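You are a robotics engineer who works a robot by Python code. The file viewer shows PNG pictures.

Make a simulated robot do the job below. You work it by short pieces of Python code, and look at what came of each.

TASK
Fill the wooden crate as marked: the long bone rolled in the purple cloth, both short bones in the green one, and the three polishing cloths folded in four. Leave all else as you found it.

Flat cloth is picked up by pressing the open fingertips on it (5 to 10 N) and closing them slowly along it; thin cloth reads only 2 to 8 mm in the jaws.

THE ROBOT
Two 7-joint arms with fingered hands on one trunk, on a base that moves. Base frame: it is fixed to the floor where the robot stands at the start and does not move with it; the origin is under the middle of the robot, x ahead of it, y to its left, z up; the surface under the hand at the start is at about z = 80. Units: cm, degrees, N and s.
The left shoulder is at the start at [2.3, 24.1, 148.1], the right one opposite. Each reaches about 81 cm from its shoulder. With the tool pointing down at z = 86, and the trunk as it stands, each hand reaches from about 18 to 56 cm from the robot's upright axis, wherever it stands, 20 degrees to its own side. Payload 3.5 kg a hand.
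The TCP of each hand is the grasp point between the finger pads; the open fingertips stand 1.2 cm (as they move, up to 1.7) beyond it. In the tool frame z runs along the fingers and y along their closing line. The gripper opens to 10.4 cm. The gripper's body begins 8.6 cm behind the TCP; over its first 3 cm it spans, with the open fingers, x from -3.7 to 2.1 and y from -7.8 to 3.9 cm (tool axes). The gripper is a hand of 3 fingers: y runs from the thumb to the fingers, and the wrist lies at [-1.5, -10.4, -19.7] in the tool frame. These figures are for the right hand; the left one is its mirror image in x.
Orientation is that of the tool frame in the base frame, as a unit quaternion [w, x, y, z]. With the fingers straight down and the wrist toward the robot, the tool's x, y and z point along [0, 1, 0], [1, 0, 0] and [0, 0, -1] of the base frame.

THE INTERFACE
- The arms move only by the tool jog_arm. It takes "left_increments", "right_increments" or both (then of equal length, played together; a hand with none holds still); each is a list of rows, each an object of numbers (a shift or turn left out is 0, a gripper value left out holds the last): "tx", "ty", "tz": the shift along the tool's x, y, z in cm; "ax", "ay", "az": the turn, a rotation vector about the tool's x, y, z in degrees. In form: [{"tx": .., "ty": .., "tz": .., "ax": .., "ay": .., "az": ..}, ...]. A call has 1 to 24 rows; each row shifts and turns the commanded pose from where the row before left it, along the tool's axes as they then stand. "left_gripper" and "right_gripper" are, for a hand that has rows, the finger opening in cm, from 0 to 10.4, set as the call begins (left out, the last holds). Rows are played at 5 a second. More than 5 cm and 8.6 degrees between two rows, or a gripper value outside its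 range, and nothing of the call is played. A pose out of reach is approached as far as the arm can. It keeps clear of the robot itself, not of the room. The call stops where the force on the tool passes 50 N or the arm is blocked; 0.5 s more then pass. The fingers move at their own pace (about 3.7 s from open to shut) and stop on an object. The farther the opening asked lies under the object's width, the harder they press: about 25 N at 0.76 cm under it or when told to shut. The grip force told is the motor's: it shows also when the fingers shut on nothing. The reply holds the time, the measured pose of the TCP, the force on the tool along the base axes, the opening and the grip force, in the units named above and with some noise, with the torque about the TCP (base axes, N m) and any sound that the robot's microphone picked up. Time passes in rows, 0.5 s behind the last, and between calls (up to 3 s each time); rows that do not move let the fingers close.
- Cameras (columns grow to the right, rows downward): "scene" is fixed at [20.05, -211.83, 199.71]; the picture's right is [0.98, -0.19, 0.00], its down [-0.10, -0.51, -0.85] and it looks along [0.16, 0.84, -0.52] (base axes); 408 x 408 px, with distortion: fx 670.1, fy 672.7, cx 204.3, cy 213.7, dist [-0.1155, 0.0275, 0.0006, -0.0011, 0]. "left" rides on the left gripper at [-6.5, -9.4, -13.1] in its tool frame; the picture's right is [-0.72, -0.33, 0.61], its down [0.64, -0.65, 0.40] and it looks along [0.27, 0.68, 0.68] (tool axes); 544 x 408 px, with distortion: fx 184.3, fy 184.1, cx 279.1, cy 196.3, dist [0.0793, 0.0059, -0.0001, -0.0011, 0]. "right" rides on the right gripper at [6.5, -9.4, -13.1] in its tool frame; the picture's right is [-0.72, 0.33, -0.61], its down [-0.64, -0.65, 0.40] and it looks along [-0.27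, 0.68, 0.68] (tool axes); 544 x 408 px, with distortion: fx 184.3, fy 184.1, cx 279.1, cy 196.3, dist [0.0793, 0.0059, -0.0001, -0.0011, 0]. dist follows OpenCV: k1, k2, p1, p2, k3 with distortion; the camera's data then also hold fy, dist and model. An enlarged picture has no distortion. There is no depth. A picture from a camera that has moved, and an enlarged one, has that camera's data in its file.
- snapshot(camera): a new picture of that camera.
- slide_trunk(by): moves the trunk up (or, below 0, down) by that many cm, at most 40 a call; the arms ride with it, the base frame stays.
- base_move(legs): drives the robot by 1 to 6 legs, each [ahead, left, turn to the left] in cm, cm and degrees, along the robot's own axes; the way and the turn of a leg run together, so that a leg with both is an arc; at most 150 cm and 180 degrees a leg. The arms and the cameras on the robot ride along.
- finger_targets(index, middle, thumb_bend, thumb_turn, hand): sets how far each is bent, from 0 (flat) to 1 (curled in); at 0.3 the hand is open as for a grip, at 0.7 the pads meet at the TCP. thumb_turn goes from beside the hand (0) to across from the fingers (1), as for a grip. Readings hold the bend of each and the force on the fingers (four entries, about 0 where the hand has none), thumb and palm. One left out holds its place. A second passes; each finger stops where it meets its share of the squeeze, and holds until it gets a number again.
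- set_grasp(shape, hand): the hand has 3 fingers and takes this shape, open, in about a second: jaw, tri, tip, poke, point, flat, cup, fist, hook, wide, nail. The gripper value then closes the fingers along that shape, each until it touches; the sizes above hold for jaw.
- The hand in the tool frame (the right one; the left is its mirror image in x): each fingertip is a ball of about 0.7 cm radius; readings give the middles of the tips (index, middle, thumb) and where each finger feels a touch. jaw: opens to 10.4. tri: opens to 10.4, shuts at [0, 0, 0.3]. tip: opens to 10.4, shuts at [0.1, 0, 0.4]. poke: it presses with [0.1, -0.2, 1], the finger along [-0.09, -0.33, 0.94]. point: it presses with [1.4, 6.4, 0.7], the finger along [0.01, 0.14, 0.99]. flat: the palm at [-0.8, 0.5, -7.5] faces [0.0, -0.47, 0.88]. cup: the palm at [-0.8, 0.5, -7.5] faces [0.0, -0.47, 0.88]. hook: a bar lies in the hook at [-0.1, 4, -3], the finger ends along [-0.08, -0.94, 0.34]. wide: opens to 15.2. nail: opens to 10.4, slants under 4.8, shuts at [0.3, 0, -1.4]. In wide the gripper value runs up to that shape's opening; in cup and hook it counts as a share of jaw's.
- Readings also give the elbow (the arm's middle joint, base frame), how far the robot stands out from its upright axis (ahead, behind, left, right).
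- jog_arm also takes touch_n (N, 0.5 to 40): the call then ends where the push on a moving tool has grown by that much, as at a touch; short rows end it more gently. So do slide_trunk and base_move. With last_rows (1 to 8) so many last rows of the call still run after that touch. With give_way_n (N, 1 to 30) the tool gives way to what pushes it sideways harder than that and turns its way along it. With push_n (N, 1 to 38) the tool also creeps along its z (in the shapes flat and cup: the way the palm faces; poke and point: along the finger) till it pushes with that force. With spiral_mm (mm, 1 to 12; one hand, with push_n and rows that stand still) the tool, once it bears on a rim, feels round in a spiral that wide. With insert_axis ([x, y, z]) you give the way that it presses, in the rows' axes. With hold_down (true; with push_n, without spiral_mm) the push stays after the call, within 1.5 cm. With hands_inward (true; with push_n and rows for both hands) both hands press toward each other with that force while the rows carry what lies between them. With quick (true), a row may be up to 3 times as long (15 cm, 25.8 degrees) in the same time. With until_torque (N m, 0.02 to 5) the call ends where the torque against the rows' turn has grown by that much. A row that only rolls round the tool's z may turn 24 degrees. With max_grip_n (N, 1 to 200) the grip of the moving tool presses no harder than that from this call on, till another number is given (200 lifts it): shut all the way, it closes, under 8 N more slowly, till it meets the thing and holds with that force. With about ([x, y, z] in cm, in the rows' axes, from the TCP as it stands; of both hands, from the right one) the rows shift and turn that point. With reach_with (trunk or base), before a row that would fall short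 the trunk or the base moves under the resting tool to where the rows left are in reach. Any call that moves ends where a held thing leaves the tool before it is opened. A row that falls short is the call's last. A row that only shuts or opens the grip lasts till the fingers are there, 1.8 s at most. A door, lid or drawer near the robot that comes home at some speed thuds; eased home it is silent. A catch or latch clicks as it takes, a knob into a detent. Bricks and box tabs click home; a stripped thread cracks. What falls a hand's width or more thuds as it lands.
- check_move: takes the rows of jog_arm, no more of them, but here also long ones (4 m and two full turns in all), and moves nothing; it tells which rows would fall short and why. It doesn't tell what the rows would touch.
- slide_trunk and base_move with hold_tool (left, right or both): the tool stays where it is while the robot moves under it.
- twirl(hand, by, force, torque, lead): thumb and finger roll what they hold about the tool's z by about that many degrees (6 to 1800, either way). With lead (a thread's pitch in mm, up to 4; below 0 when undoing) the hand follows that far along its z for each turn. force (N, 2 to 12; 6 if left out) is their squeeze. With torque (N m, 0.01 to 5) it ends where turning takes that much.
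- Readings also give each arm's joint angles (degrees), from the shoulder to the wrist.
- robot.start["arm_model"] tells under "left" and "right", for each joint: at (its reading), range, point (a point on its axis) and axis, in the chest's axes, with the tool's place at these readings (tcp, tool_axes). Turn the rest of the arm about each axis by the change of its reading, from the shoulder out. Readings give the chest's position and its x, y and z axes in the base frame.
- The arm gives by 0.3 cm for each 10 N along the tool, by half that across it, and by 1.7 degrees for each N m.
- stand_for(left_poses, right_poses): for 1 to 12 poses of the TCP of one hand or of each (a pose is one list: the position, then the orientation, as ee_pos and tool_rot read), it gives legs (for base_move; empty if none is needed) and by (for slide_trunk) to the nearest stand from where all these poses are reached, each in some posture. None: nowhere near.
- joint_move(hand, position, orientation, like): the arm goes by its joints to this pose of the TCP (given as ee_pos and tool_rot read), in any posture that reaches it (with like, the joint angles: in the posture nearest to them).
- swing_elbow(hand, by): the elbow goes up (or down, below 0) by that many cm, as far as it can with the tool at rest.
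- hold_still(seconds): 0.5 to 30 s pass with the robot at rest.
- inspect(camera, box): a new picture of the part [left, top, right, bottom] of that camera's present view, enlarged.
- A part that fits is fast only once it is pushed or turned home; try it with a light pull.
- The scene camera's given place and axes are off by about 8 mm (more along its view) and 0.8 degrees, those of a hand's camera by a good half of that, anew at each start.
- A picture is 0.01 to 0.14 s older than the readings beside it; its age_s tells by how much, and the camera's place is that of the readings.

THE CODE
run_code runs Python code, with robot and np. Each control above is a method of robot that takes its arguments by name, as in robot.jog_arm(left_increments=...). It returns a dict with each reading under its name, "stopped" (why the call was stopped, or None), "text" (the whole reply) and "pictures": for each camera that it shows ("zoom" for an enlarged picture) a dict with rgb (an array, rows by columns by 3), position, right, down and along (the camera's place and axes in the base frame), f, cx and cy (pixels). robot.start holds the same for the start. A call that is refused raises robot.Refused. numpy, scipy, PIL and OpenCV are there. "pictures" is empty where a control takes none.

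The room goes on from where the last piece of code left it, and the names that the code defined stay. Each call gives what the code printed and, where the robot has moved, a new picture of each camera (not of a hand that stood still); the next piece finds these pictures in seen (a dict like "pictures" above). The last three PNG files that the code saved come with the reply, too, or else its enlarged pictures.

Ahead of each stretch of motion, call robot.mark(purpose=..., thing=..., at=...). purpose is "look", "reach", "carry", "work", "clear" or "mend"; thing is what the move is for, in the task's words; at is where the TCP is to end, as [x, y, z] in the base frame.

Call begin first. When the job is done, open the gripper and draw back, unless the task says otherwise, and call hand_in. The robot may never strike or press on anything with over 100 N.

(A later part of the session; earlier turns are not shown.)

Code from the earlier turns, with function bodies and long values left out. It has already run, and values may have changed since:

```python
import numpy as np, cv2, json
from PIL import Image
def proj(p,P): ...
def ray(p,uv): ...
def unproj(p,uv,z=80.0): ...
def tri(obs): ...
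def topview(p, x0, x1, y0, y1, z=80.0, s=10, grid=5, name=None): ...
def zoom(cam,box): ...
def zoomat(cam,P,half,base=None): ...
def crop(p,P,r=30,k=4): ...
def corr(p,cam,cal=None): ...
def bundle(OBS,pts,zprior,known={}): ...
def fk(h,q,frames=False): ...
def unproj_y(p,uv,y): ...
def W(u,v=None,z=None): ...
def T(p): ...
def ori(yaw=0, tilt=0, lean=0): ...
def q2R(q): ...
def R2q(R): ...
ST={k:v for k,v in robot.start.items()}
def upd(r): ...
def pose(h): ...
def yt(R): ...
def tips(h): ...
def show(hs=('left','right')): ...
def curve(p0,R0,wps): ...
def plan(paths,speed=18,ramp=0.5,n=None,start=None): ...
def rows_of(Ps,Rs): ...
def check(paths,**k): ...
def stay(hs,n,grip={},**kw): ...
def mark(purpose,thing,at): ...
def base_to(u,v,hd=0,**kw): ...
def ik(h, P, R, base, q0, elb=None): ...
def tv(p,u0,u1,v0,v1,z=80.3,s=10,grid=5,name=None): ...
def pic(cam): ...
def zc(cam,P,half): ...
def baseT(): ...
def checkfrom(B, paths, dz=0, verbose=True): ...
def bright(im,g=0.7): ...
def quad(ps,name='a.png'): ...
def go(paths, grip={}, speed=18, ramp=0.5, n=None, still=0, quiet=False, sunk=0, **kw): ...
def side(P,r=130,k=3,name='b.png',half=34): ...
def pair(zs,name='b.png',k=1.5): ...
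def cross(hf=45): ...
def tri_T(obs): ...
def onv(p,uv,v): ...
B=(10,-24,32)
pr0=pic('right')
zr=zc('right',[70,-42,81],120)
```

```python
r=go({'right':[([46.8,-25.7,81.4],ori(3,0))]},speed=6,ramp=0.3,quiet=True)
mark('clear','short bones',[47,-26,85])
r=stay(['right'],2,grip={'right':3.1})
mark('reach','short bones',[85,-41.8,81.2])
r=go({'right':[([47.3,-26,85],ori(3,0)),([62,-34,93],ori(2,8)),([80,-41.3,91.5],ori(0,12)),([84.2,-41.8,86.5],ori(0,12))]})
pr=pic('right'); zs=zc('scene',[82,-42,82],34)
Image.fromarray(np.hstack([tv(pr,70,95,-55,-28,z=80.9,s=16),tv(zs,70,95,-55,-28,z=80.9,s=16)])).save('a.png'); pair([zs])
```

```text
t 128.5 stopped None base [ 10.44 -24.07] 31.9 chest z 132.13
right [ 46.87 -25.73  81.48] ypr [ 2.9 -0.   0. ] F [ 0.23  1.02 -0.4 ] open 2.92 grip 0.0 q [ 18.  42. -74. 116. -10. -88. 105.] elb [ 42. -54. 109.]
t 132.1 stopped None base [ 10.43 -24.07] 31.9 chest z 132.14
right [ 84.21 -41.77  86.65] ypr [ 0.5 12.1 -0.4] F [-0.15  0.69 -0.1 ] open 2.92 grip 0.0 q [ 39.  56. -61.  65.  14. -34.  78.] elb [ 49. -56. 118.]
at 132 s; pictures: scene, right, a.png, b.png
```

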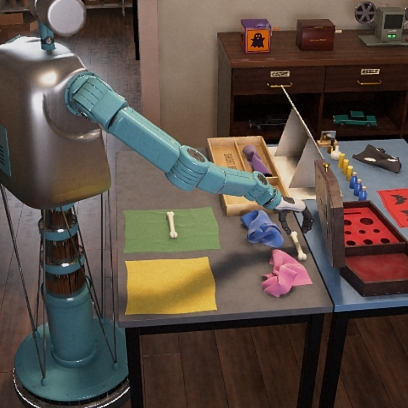

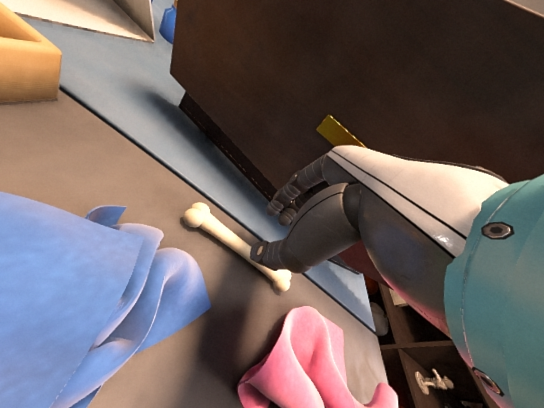

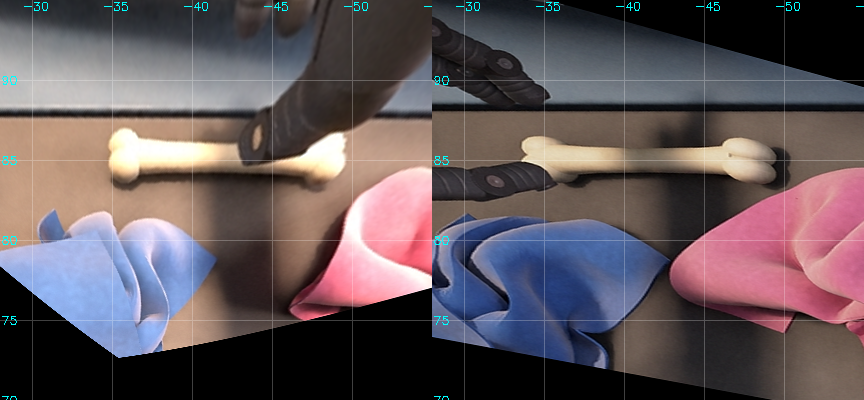

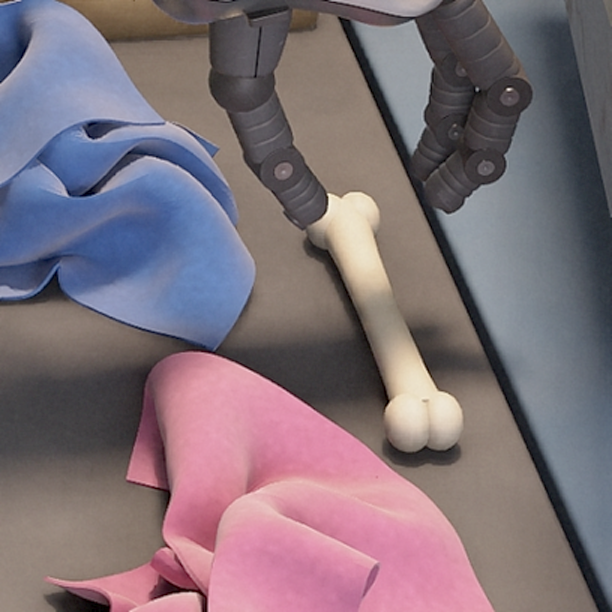

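```python
paths={'right':[([85.0,-41.9,83.5],ori(0,6)),([85.1,-41.9,81.35],ori(-0.5,3))]}
c=check(paths,speed=8)
if 'every row' in c['text']:
    r=go(paths,speed=8,quiet=True)
    r=stay(['right'],4,grip={'right':0},max_grip_n=12)
    print(ST['right_fingertips'],ST['right_finger forces'])
    if ST['right_opening']>0.9:
        mark('carry','short bones',[50.6,-28.5,81.4])
        r=go({'right':[([84.6,-41.9,86],ori(0,5)),([78,-39,91],ori(0,5)),([58,-30,89],ori(0,2)),([50.7,-28.5,84],ori(0,0))]})
        pr=pic('right'); zs=zc('scene',[47,-26,81],42)
        z_=pose('right')[0][2]-0.4
        Image.fromarray(np.hstack([tv(pr,28,66,-44,-10,z=81.1,s=11),tv(pr,28,66,-44,-10,z=z_,s=11),tv(zs,28,66,-44,-10,z=81.1,s=11)])).save('a.png')
```

```text
7 rows: every row is in reach
right fingertips at the last pose, as now bent (base frame): [[84.2, -47.3, 81.0], [84.2, -49.0, 81.0], [79.6, -47.5, 80.9]]
t 135.6 stopped None base [ 10.43 -24.07] 31.9 chest z 132.14
right [ 85.04 -41.88  81.3 ] ypr [-0.6  3.2  0.5] F [ 0.02  1.1  -0.4 ] open 1.31 grip 12.3 q [ 47.  43. -68.  36.  43. -24.  51.] elb [ 51. -49. 116.]
[[0.63, 1.23, 0.47], [-1.12, 1.29, 0.27], [0.0, -1.52, 0.28]] [6.9, 3.6, 0.1, 0.0, 10.4, 0.1]
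t 139.0 stopped None base [ 10.44 -24.07] 31.9 chest z 132.17
right [ 50.78 -28.33  84.08] ypr [-0.1 -0.1 -0.1] F [-0.01  0.2  -0.3 ] open 1.29 grip 12.0 q [ 25.  50. -76. 120.  -2. -87. 108.] elb [ 45. -56. 112.]
at 139 s; pictures: scene, right, a.png
```

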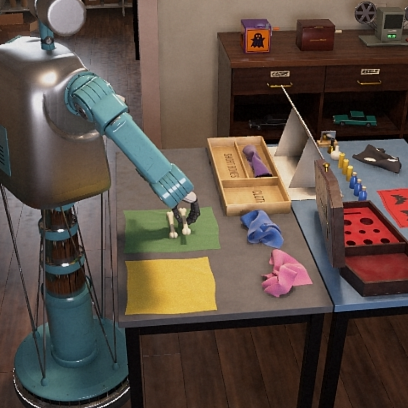

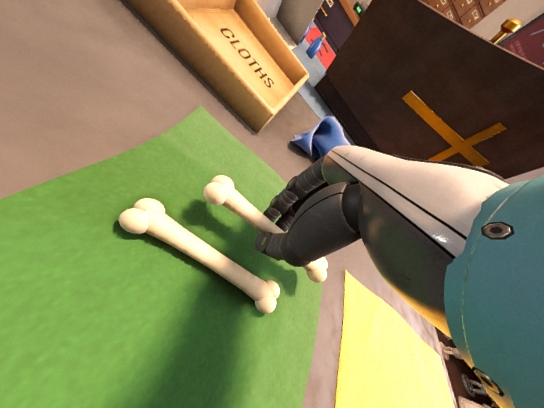

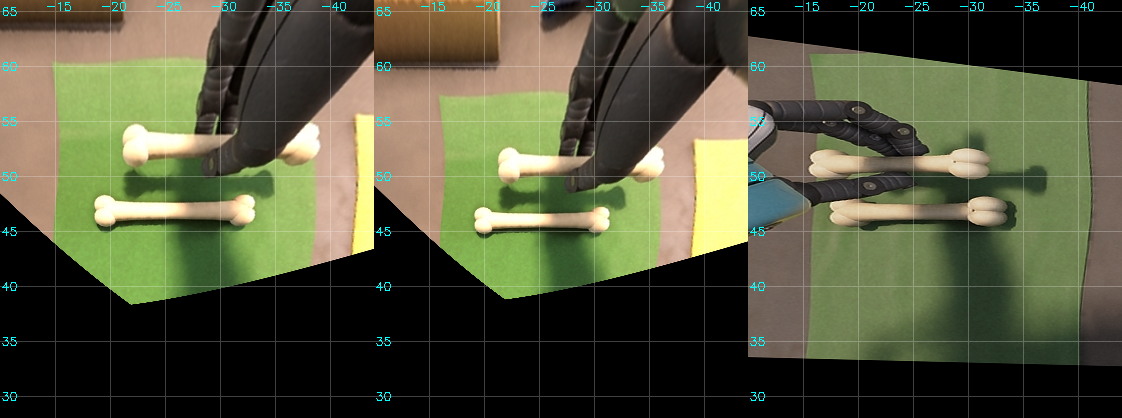

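```python
r=go({'right':[([50.45,-28.4,81.45],ori(0,0))]},speed=6,ramp=0.3,quiet=True)
mark('clear','short bones',[51,-28.4,87])
r=go({'right':[([50.7,-28.4,81.45],ori(0,0))]},grip={'right':2.0},n=2,ramp=0,quiet=True)
r=go({'right':[([50.8,-28.4,85],ori(0,0)),([55,-19,91],ori(28,0))]})
for B in ((-0.5,-27,0),(0.5,-27,0),(-1.5,-27,0)):
  checkfrom(B,{'right':[([56,-36,88],ori(7,0)),([58.8,-36,81.2],ori(7,0)),([45,-36,83],ori(7,24)),([33.3,-36,88],ori(7,0)),([33.3,-36,81.2],ori(7,0)),([55,-36,82],ori(7,-10))],
                 'left':[([56,-18,88],ori(-7,0)),([58.8,-18,81.2],ori(-7,0)),([45,-18,83],ori(-7,24)),([33.3,-18,88],ori(-7,0)),([33.3,-18,81.2],ori(-7,0)),([55,-18,82],ori(-7,-10))]})
```

```text
t 143.3 stopped None base [ 10.43 -24.07] 31.9 chest z 132.14
right [ 54.87 -18.92  91.09] ypr [28.4  0.4  0.1] F [-0.98 -0.27 -0.6 ] open 1.86 grip 0.0 q [ 42.  49. -76. 120.  13. -75.  80.] elb [ 49. -53. 116.]
(-0.5, -27, 0) every row is in reach
(0.5, -27, 0) every row is in reach
(-1.5, -27, 0) every row is in reach
at 143 s; pictures: scene, right
```

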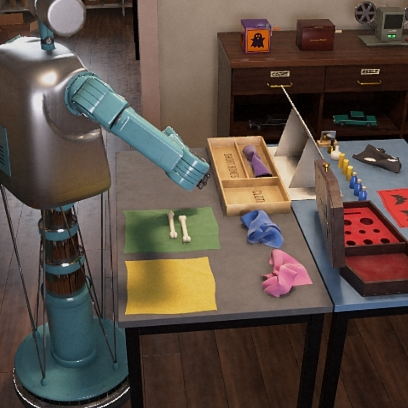

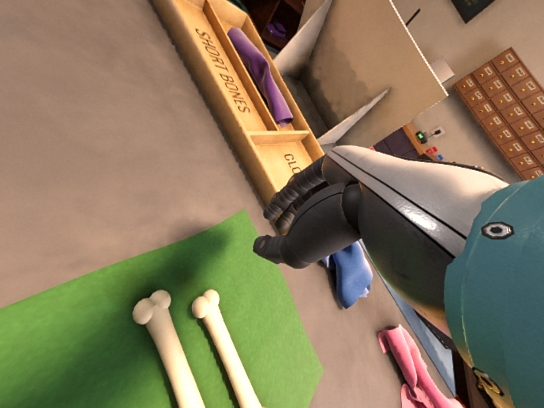

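```python
mark('reach','green cloth',[58.8,-36,81.2])
base_to(0.3,-27,0)
r=go({'right':[([54,-39,89],ori(5,0)),([58.3,-36,86],ori(7,-0.8))],'left':[([52,-13,91],ori(-5,2)),([58.3,-18,86],ori(-7,-0.8))]},grip={'left':4.3,'right':4.3})
pl=pic('left');pr=pic('right'); zs=zc('scene',[52,-26,81],42)
Image.fromarray(np.hstack([tv(pl,40,68,-44,-10,z=80.2,s=16,grid=2),tv(pr,40,68,-44,-10,z=80.2,s=16,grid=2)])).save('a.png')
```

```text
t 145.5 stopped None base [ -0.02 -27.16] 0.1 chest z 132.14
left [42.18  0.61 96.99] ypr [1.7 8.2 0.2] F [-0.01  0.2   0.3 ] open 2.51 grip 0.2 q [ 20.  62. -44. 128.  14. -65.  64.] elb [ 10.  22. 117.]
right [ 40.8  -46.3   91.05] ypr [-3.4  0.2  0.1] F [ 0.72  1.15 -0.8 ] open 1.86 grip 0.2 q [ 42.  49. -76. 120.  12. -74.  80.] elb [ 18. -72. 116.]
t 148.1 stopped None base [ -0.04 -27.16] 0.1 chest z 132.19
right [ 58.32 -36.03  86.01] ypr [ 6.8 -0.6  0. ] F [-0.22  0.29 -0.3 ] open 4.23 grip 0.1 q [ 56.  15. -76.  60.  27. -49.  53.] elb [ 28. -56. 114.]
left [ 58.32 -18.07  85.96] ypr [-6.9 -0.9 -0. ] F [-0.32  0.28  0.3 ] open 4.21 grip 0.0 q [ 47.  10. -56.  60.  18. -53.  40.] elb [ 26.   0. 111.]
at 148 s; pictures: scene, right, left, a.png
```

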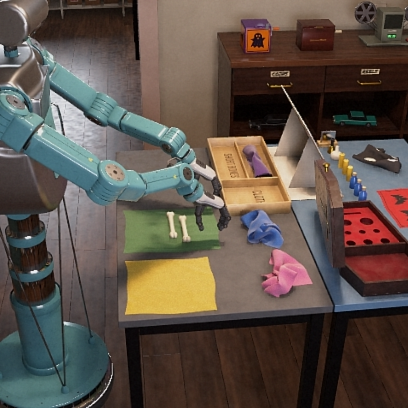

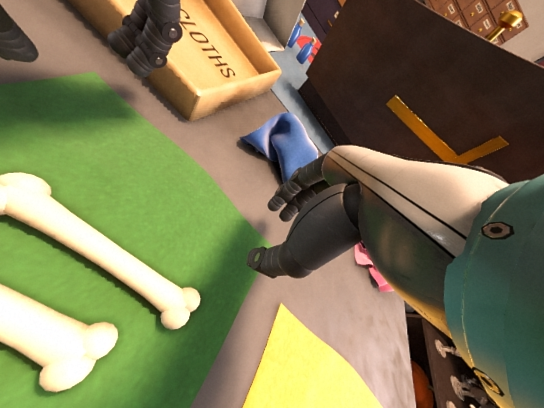

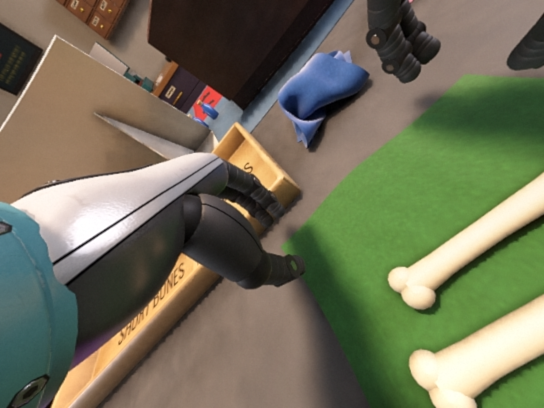

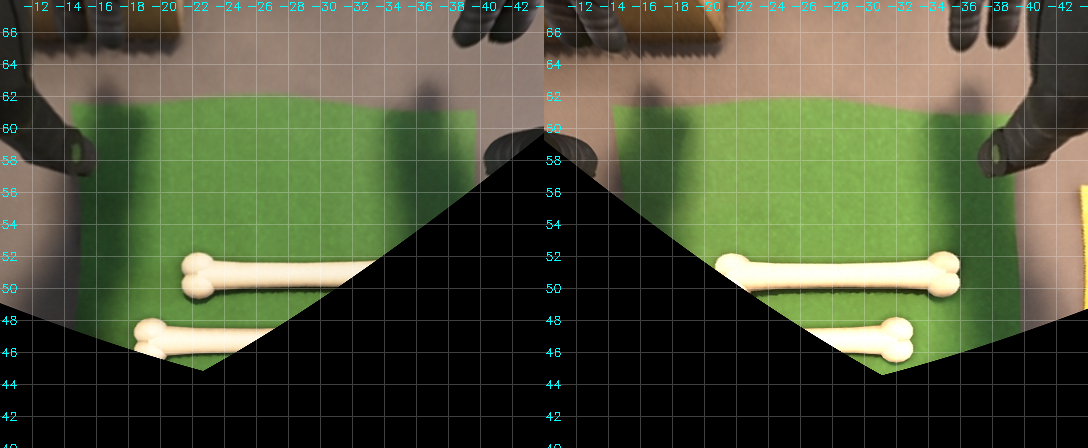

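```python
r=go({'right':[([58.7,-36,81.45],ori(7,-0.8))],'left':[([58.95,-18,81.45],ori(-7,-0.8))]},speed=9,quiet=True)
r=stay(['left','right'],4,push_n=8)
print(tips('left'),tips('right'),ST['left_finger forces'],ST['right_finger forces'])
zA=zc('scene',[56,-32,81],34)
mark('work','green cloth',[57,-36,81.1])
rows=[{'ty':-0.25}]*7+[{'ty':0.0}]*2
r=upd(robot.jog_arm(left_increments=rows,right_increments=rows,left_gripper=0,right_gripper=0,push_n=8,max_grip_n=10)); show()
print(ST['left_fingertips'],ST['right_fingertips'],ST['left_finger forces'],ST['right_finger forces'])
zB=zc('scene',[56,-32,81],34); pair([zA,zB]); cross()
```

```text
t 151.5 stopped None base [ -0.04 -27.16] 0.1 chest z 132.2
left [ 59.11 -17.98  81.22] ypr [-7.3 -0.2 -0.1] F [-1.31  1.51  9.  ] open 4.14 grip 0.0 q [ 48.   4. -56.  41.  18. -40.  37.] elb [ 26.  -3. 112.]
right [ 58.73 -35.89  81.17] ypr [ 7.4 -0.3  0.2] F [-0.26  0.78  8.7 ] open 4.39 grip 0.1 q [ 53.   8. -76.  43.  27. -38.  49.] elb [ 28. -52. 113.]
[[ 61.7  -18.93  80.84]
 [ 62.06 -17.29  80.79]
 [ 56.17 -17.6   80.95]] [[ 61.45 -35.    80.72]
 [ 61.59 -36.6   80.75]
 [ 55.78 -36.34  80.92]] [6.2, 2.1, 0.0, 0.0, 0.1, 0.0] [4.2, 0.7, 0.1, 0.1, 0.1, 0.1]
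t 153.8 stopped None base [ -0.04 -27.16] 0.1 chest z 132.19
left [ 57.42 -17.92  81.28] ypr [-7.4 -0.5 -0.2] F [ 2.55 -0.62  8.4 ] open 0.0 grip 9.9 q [ 44.   8. -56.  50.  16. -44.  40.] elb [ 25.  -1. 110.]
right [ 57.04 -36.06  81.23] ypr [ 7.3 -0.4  0.3] F [0.7  1.45 8.6 ] open 0.0 grip 0.0 q [ 51.  12. -76.  52.  23. -42.  54.] elb [ 27. -54. 112.]
[[-0.41, 0.34, 0.39], [1.12, 0.07, 0.47], [0.03, -0.85, 0.4]] [[0.63, 0.79, 0.48], [-1.06, 0.2, 0.36], [-0.01, -0.98, 0.32]] [0.0, 3.6, 0.0, 0.1, 1.3, 0.0] [0.0, 4.1, 0.0, 0.1, 0.4, 0.0]
at 155 s; pictures: scene, right, left, b.png, a.png
```

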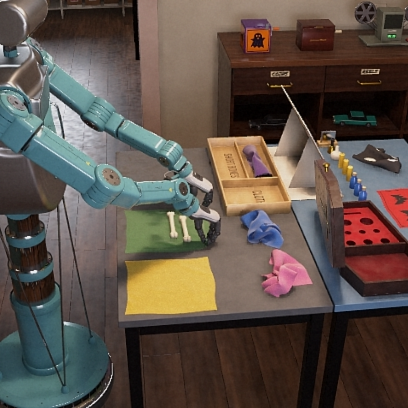

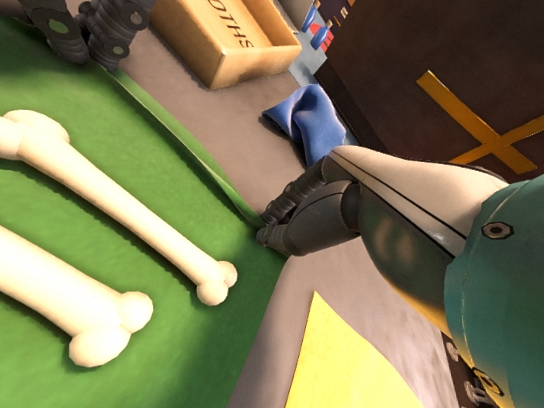

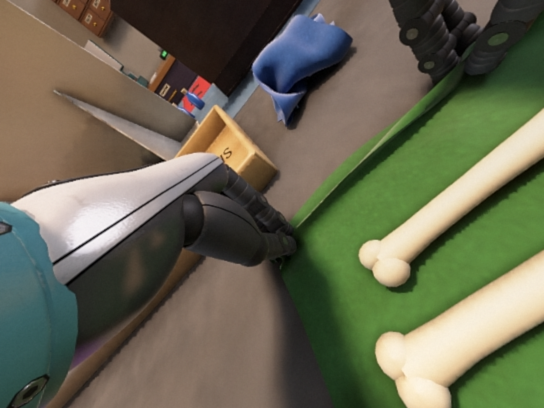

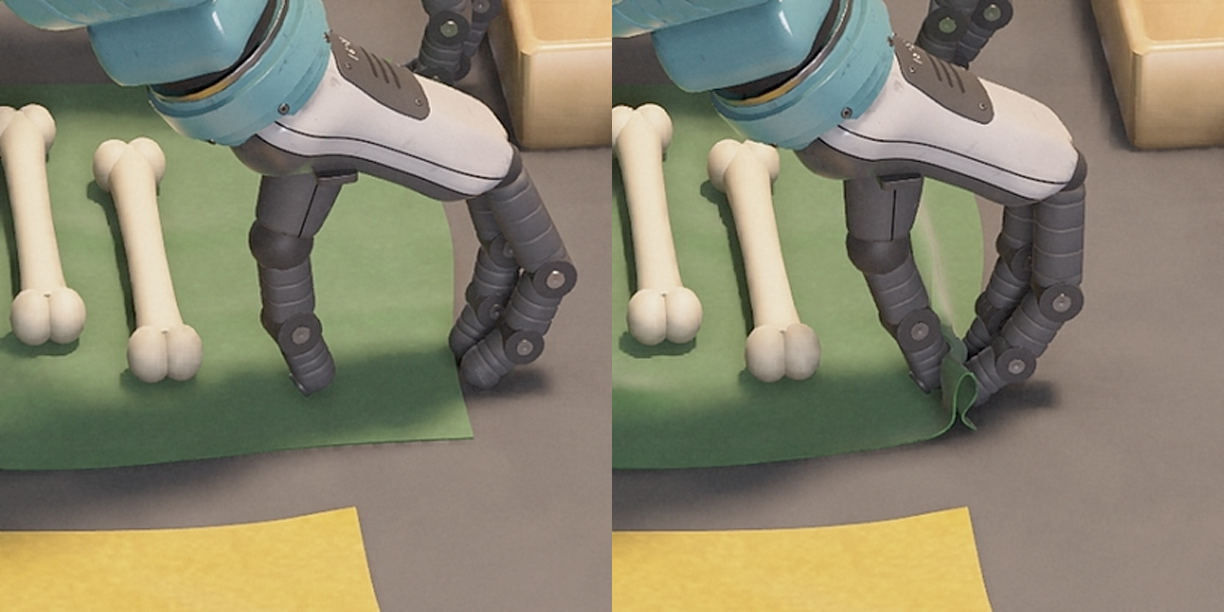

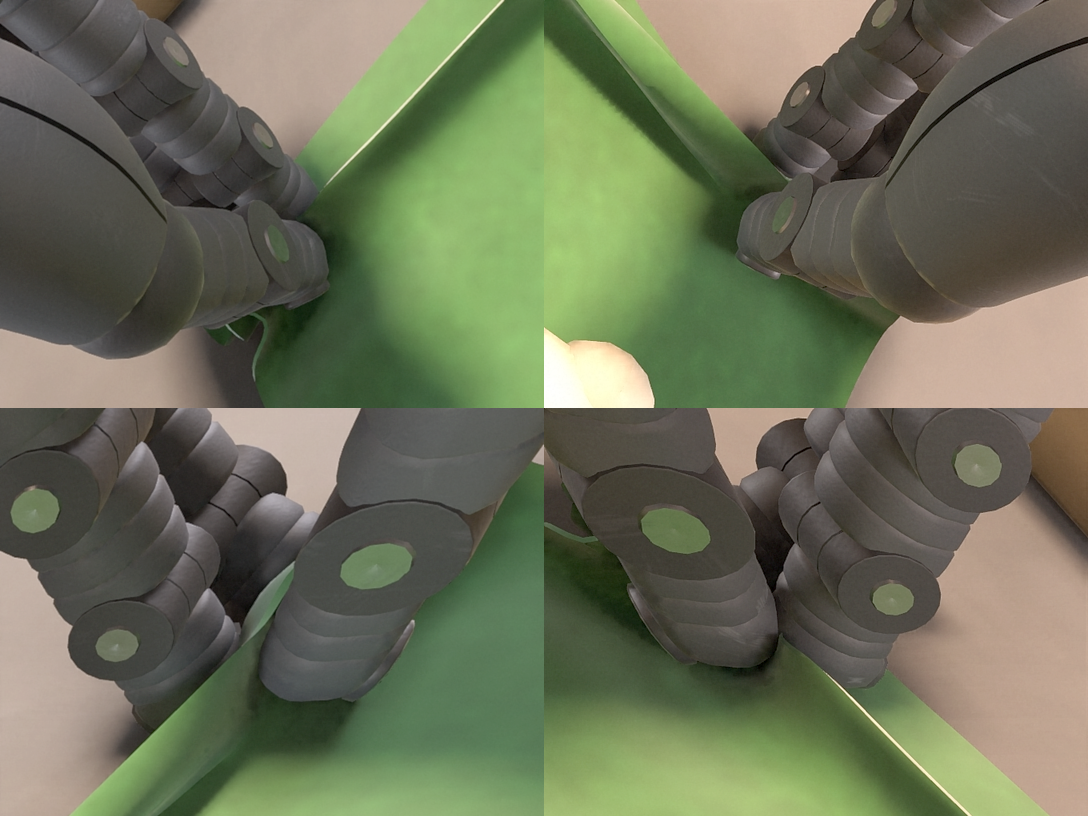

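```python
mark('work','green cloth',[44.7,-36,83.2])
arc=[(56.5,83.3,1),(54.3,85.2,6)]
r=go({'right':[([u,-36.05,z],ori(7,t)) for u,z,t in arc],'left':[([u+0.2,-17.95,z],ori(-7,t)) for u,z,t in arc]},speed=8,sunk=0.45,ramp=0.3)
print(ST['left_fingertips'],ST['right_fingertips'])
zB=zc('scene',[52,-28,83],34); pair([zB]); cross()
```

```text
t 156.2 stopped None base [ -0.04 -27.16] 0.1 chest z 132.19
right [ 54.24 -36.16  85.13] ypr [ 6.9  5.4 -0.2] F [ 0.18  0.31 -0.7 ] open 0.0 grip 10.0 q [ 47.  21. -74.  76.  11. -53.  64.] elb [ 25. -59. 112.]
left [ 54.35 -17.78  85.12] ypr [-6.7  5.8  0.3] F [-0.11  0.09  0.  ] open 0.0 grip 9.7 q [ 36.  16. -55.  76.   4. -54.  49.] elb [ 21.   3. 108.]
[[-0.42, 0.22, 0.37], [1.09, -0.08, 0.5], [0.06, -0.98, 0.38]] [[0.68, 0.62, 0.51], [-1.07, 0.08, 0.5], [0.08, -0.82, 0.41]]
at 157 s; pictures: scene, right, left, b.png, a.png
```

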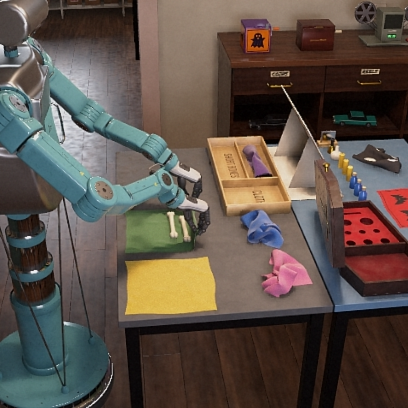

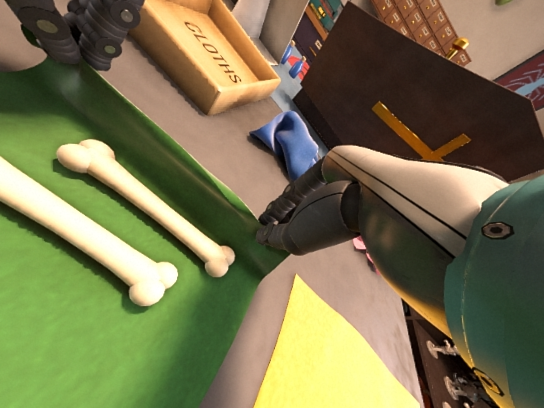

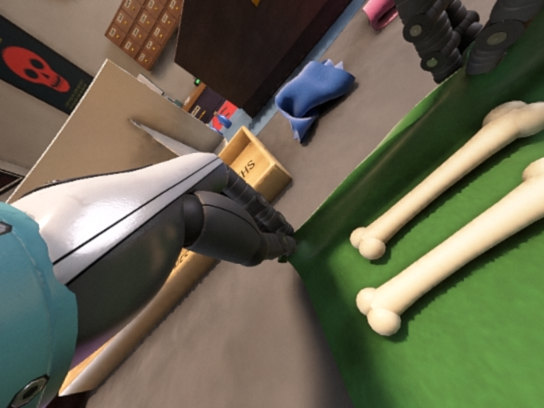

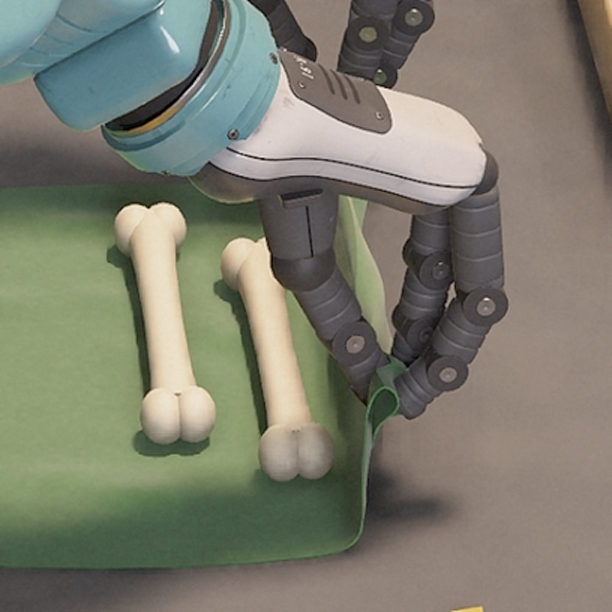

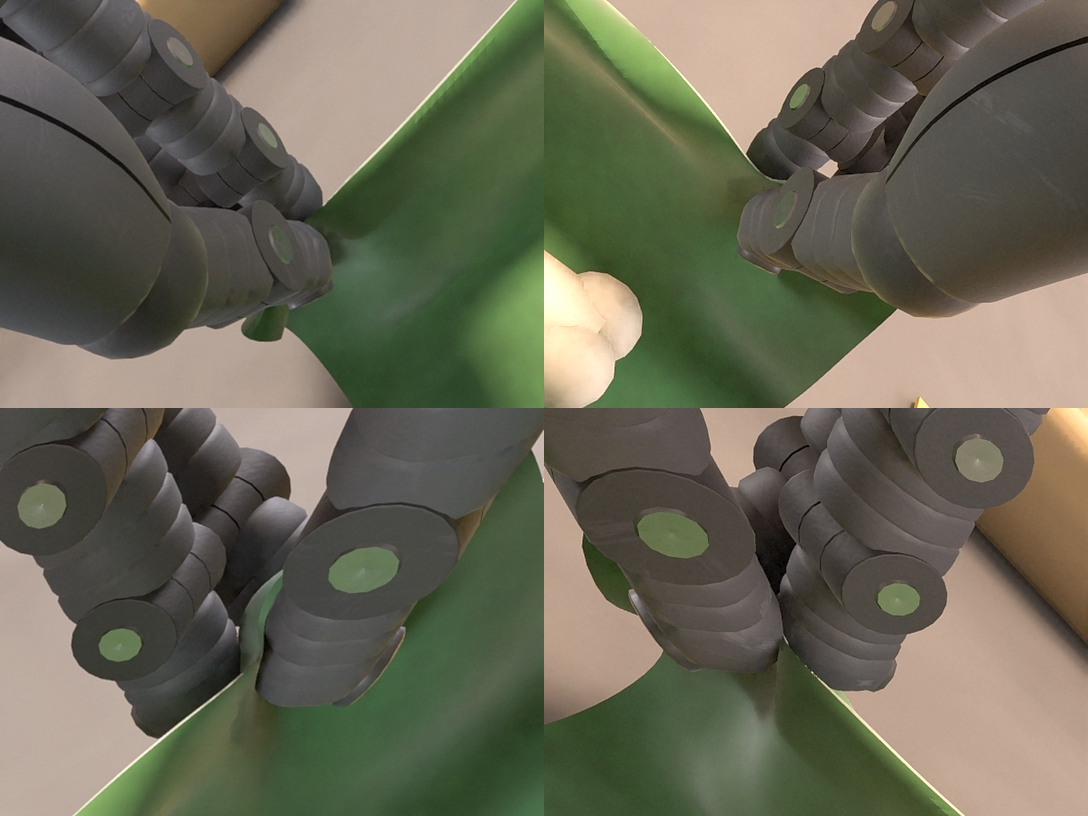

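```python
arc=[(50.5,85.4,14),(47.0,84.6,21),(44.8,83.4,26)]
r=go({'right':[([u,-36.05,z],ori(7,t)) for u,z,t in arc],'left':[([u+0.1,-17.95,z],ori(-7,t)) for u,z,t in arc]},speed=7,ramp=0.3)
print(ST['left_fingertips'],ST['right_fingertips'])
side([47,-33,82]); cross(80)
```

```text
t 162.3 stopped None base [ -0.04 -27.16] 0.1 chest z 132.13
right [ 44.77 -36.01  83.33] ypr [ 6.7 26.3  0.3] F [ 1.21 -0.12  0.7 ] open 0.0 grip 10.2 q [ 26.  28. -76.  94. -38. -56.  92.] elb [ 15. -63. 106.]
left [ 44.83 -18.01  83.35] ypr [-6.8 26.2 -0.1] F [0.32 1.22 1.  ] open 0.0 grip 10.1 q [ 11.  22. -53.  94. -42. -45.  76.] elb [  9.   6. 104.]
[[-0.42, 0.22, 0.37], [1.09, -0.08, 0.5], [0.06, -0.98, 0.38]] [[0.68, 0.44, 0.42], [-1.07, 0.08, 0.5], [0.14, -0.77, 0.25]]
at 163 s; pictures: scene, right, left, b.png, a.png
```

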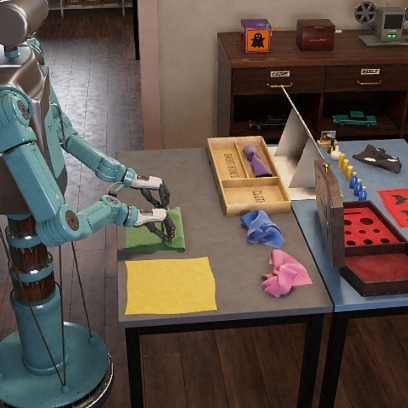

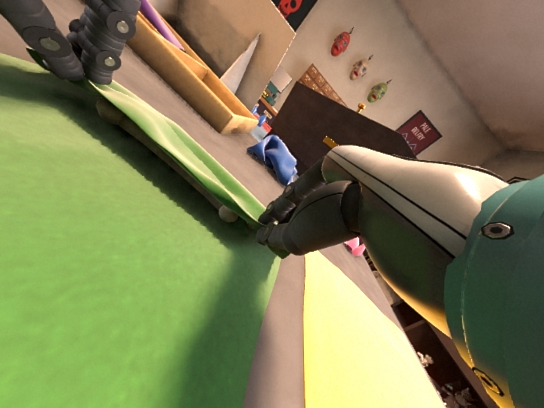

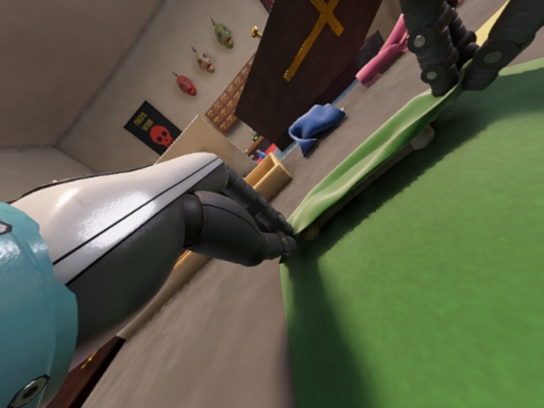

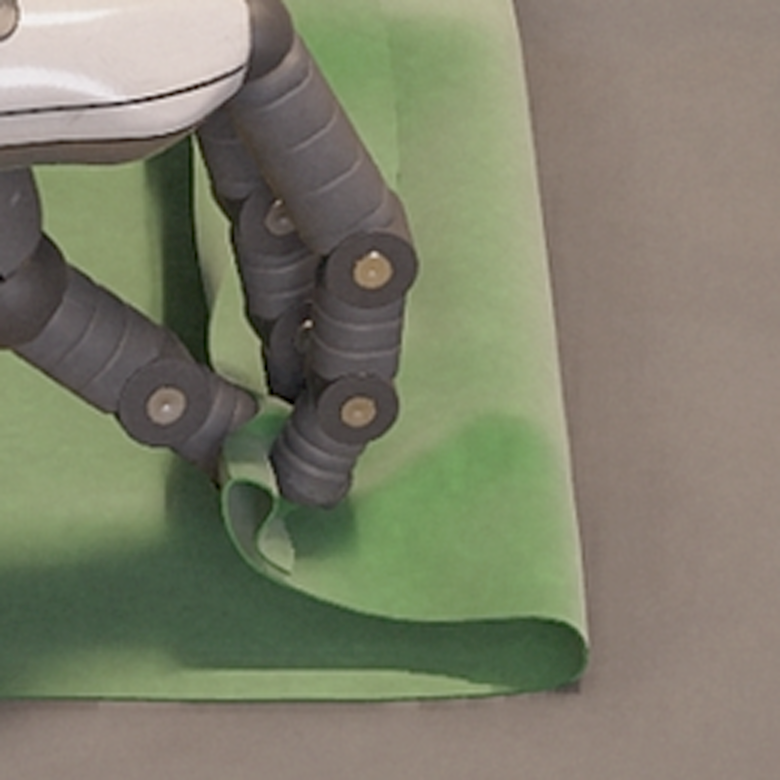

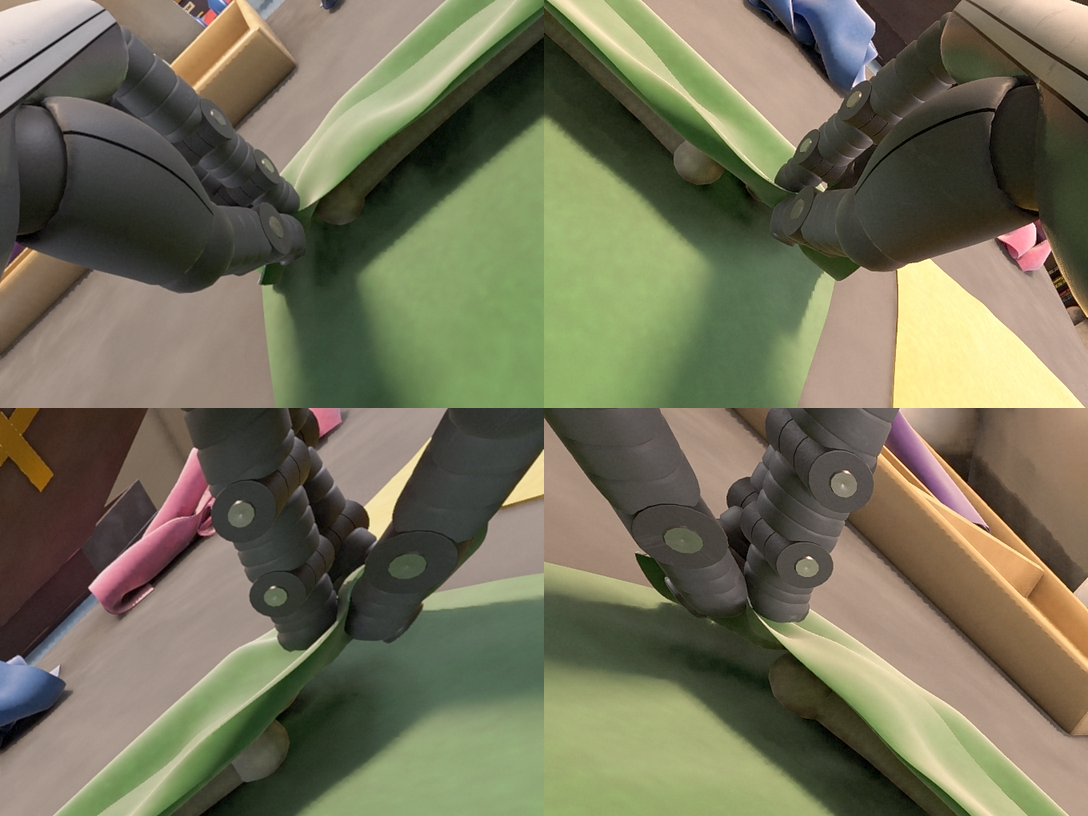

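```python
pR=T(pose('right')[0]);pL=T(pose('left')[0])
mark('clear','green cloth',[43.5,-36,86])
r=go({'right':[(pR+[-0.9,0,-0.3],None)],'left':[(pL+[-0.9,0,-0.3],None)]},grip={'left':4.3,'right':4.3},n=3,ramp=0,quiet=True)
mark('reach','green cloth',[33.2,-35.2,81.2])
r=go({'right':[(pR+[-2.2,0,3],None),([36,-35.4,87.5],ori(7,8)),([33.3,-35.2,84.5],ori(7,-0.8))],'left':[(pL+[-2.2,0,3],None),([36,-17.4,87.5],ori(-7,8)),([33.5,-17.2,84.5],ori(-7,-0.8))]},speed=14)
pl=pic('left');pr=pic('right'); zs=zc('scene',[42,-28,81],38)
Image.fromarray(np.hstack([tv(pl,26,56,-44,-10,z=80.2,s=16,grid=2),tv(pr,26,56,-44,-10,z=80.2,s=16,grid=2)])).save('a.png'); pair([zs],k=2)
```

```text
t 166.3 stopped None base [ -0.04 -27.16] 0.1 chest z 132.17
right [ 33.34 -35.13  84.49] ypr [ 7.2 -0.8  0. ] F [-0.08  1.1   0.2 ] open 4.14 grip 0.0 q [ 26.  31. -76. 114.  -5. -77.  73.] elb [ 15. -64. 107.]
left [ 33.52 -17.17  84.53] ypr [-7.3 -1.1 -0. ] F [0.19 0.21 0.3 ] open 4.26 grip 0.0 q [  9.  28. -55. 116.  -8. -73.  55.] elb [  8.   9. 105.]
at 166 s; pictures: scene, right, left, a.png, b.png
```

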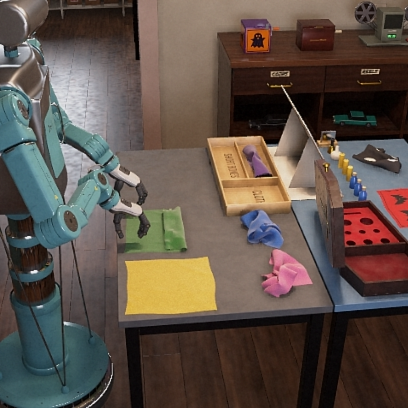

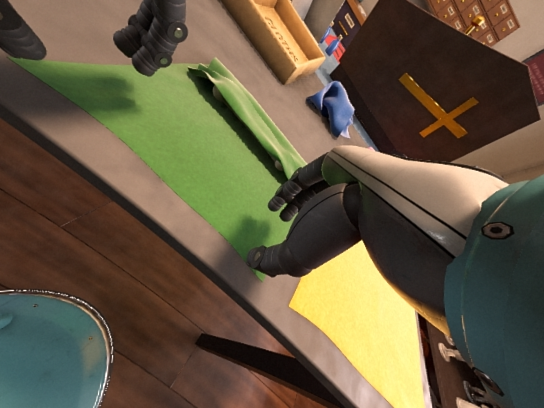

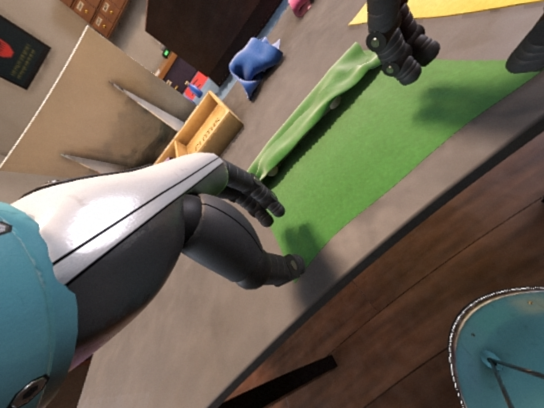

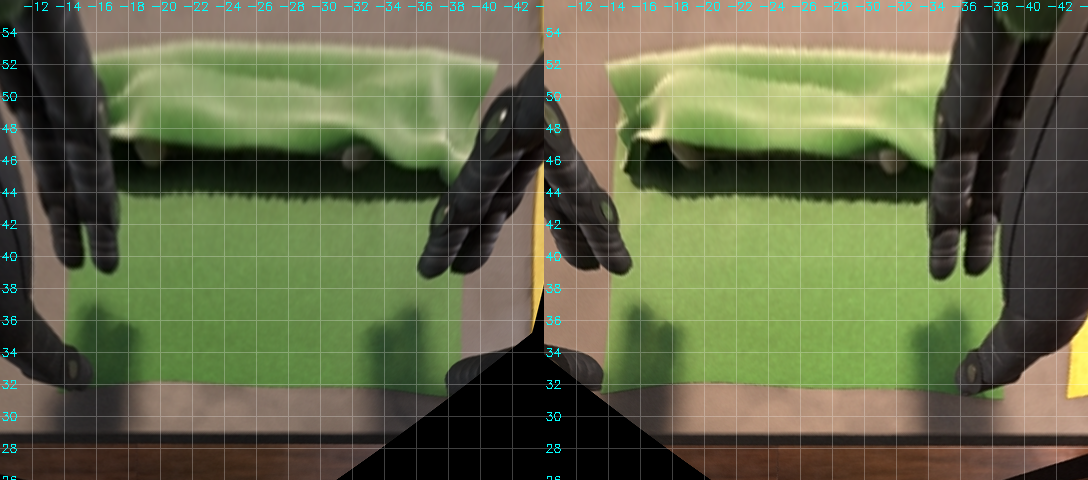

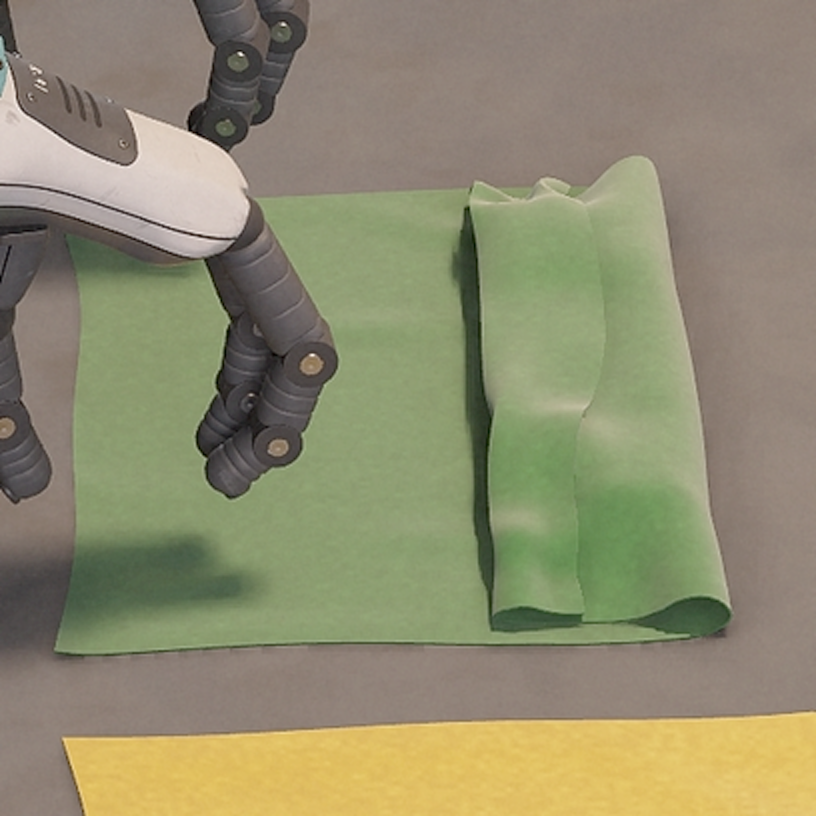

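```python
r=go({'right':[([33.75,-35.2,81.45],ori(7,-0.8))],'left':[([34.1,-17.2,81.45],ori(-7,-0.8))]},speed=9,quiet=True)
r=stay(['left','right'],4,push_n=8)
print(tips('left'),tips('right'),ST['left_finger forces'],ST['right_finger forces'])
zA=zc('scene',[38,-32,81],34)
mark('work','green cloth',[35.5,-35,81.1])
rows=[{'ty':0.26}]*7+[{'ty':0.0}]*2
r=upd(robot.jog_arm(left_increments=rows,right_increments=rows,left_gripper=0,right_gripper=0,push_n=8,max_grip_n=10)); show()
print(ST['left_fingertips'],ST['right_fingertips'],ST['left_finger forces'],ST['right_finger forces'])
zB=zc('scene',[38,-32,81],34); pair([zA,zB]); cross()
```

```text
t 168.9 stopped None base [ -0.04 -27.16] 0.1 chest z 132.17
left [ 34.19 -17.27  81.22] ypr [-6.9  0.1 -0.1] F [-1.14  2.03  9.8 ] open 4.19 grip 0.0 q [  9.  26. -56. 108. -11. -66.  57.] elb [  8.   8. 104.]
right [ 33.83 -35.21  81.23] ypr [7.1 0.  0.2] F [-0.86 -0.56  9.8 ] open 4.14 grip 0.0 q [ 24.  30. -76. 107.  -8. -70.  74.] elb [ 14. -64. 107.]
[[ 36.81 -18.18  80.74]
 [ 37.06 -16.56  80.84]
 [ 31.33 -16.93  80.91]] [[ 36.59 -34.3   80.8 ]
 [ 36.72 -35.92  80.82]
 [ 30.85 -35.6   80.95]] [0.9, 0.1, 0.1, 0.0, 0.0, 0.0] [0.7, 0.0, 0.0, 0.0, 0.4, 0.1]
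t 171.2 stopped None base [ -0.04 -27.16] 0.1 chest z 132.16
left [ 35.88 -17.55  81.32] ypr [-7.  -0.5 -0. ] F [-1.67 -0.42  8.1 ] open 0.0 grip 6.2 q [ 11.  25. -55. 105.  -8. -66.  55.] elb [  9.   8. 104.]
right [ 35.51 -34.96  81.25] ypr [ 6.8 -0.6  0. ] F [-2.18  1.05  7.5 ] open 0.0 grip 9.7 q [ 26.  28. -75. 104.  -5. -70.  73.] elb [ 15. -63. 107.]
[[-0.59, 0.1, 0.38], [1.07, 0.1, 0.45], [0.0, -0.97, 0.42]] [[0.86, 0.27, 0.41], [-1.1, 0.21, 0.24], [-0.04, -0.87, 0.34]] [0.0, 0.0, 0.1, 0.0, 4.5, 0.0] [0.1, 0.0, 0.0, 0.1, 7.1, 0.0]
at 172 s; pictures: scene, right, left, b.png, a.png
```

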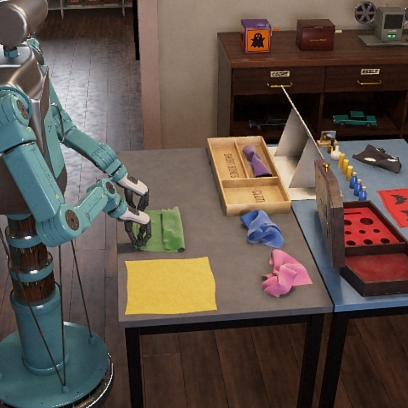

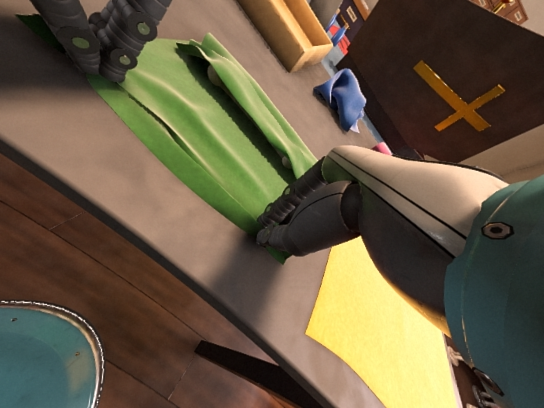

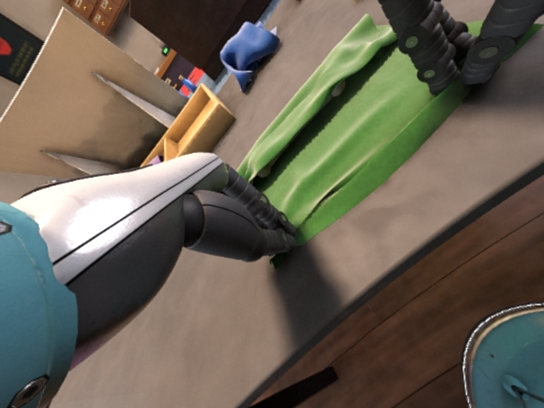

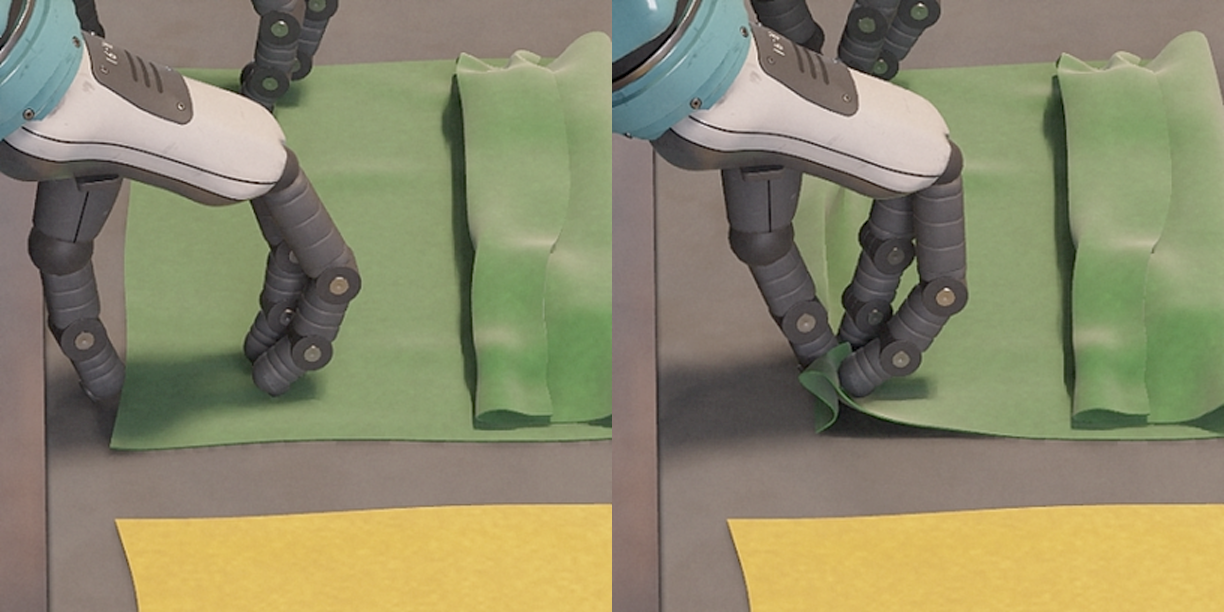

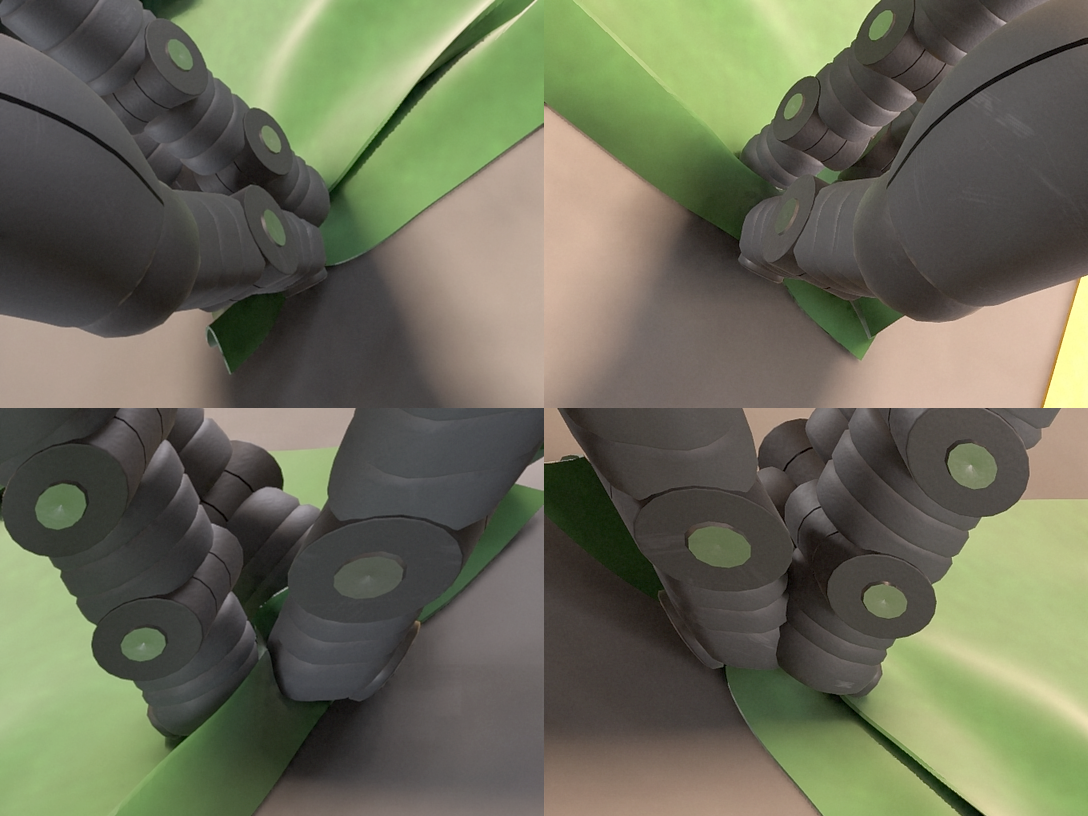

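```python
pR=T(pose('right')[0]);pL=T(pose('left')[0])
r=go({'right':[(pR+[0.3,0,2.2],None)],'left':[(pL+[0.3,0,2.2],None)]},speed=7,sunk=0.45,ramp=0.3)
print(ST['left_fingertips'],ST['right_fingertips'])
cross(55)
```

```text
t 172.9 stopped None base [ -0.04 -27.16] 0.1 chest z 132.16
right [ 35.84 -35.02  83.48] ypr [ 6.6 -0.8 -0.1] F [-0.22  0.29 -1.  ] open 0.0 grip 10.2 q [ 27.  29. -73. 108.  -3. -74.  71.] elb [ 16. -63. 107.]
left [ 36.16 -17.42  83.58] ypr [-6.9 -0.6  0. ] F [-0.57 -0.44  0.1 ] open 0.0 grip 5.1 q [ 12.  26. -54. 110.  -6. -70.  54.] elb [ 10.   8. 104.]
[[-0.67, 0.26, 0.31], [1.11, 0.06, 0.33], [0.03, -0.6, 0.41]] [[0.86, 0.27, 0.41], [-1.1, 0.21, 0.24], [-0.04, -0.87, 0.34]]
at 173 s; pictures: scene, right, left, a.png
```

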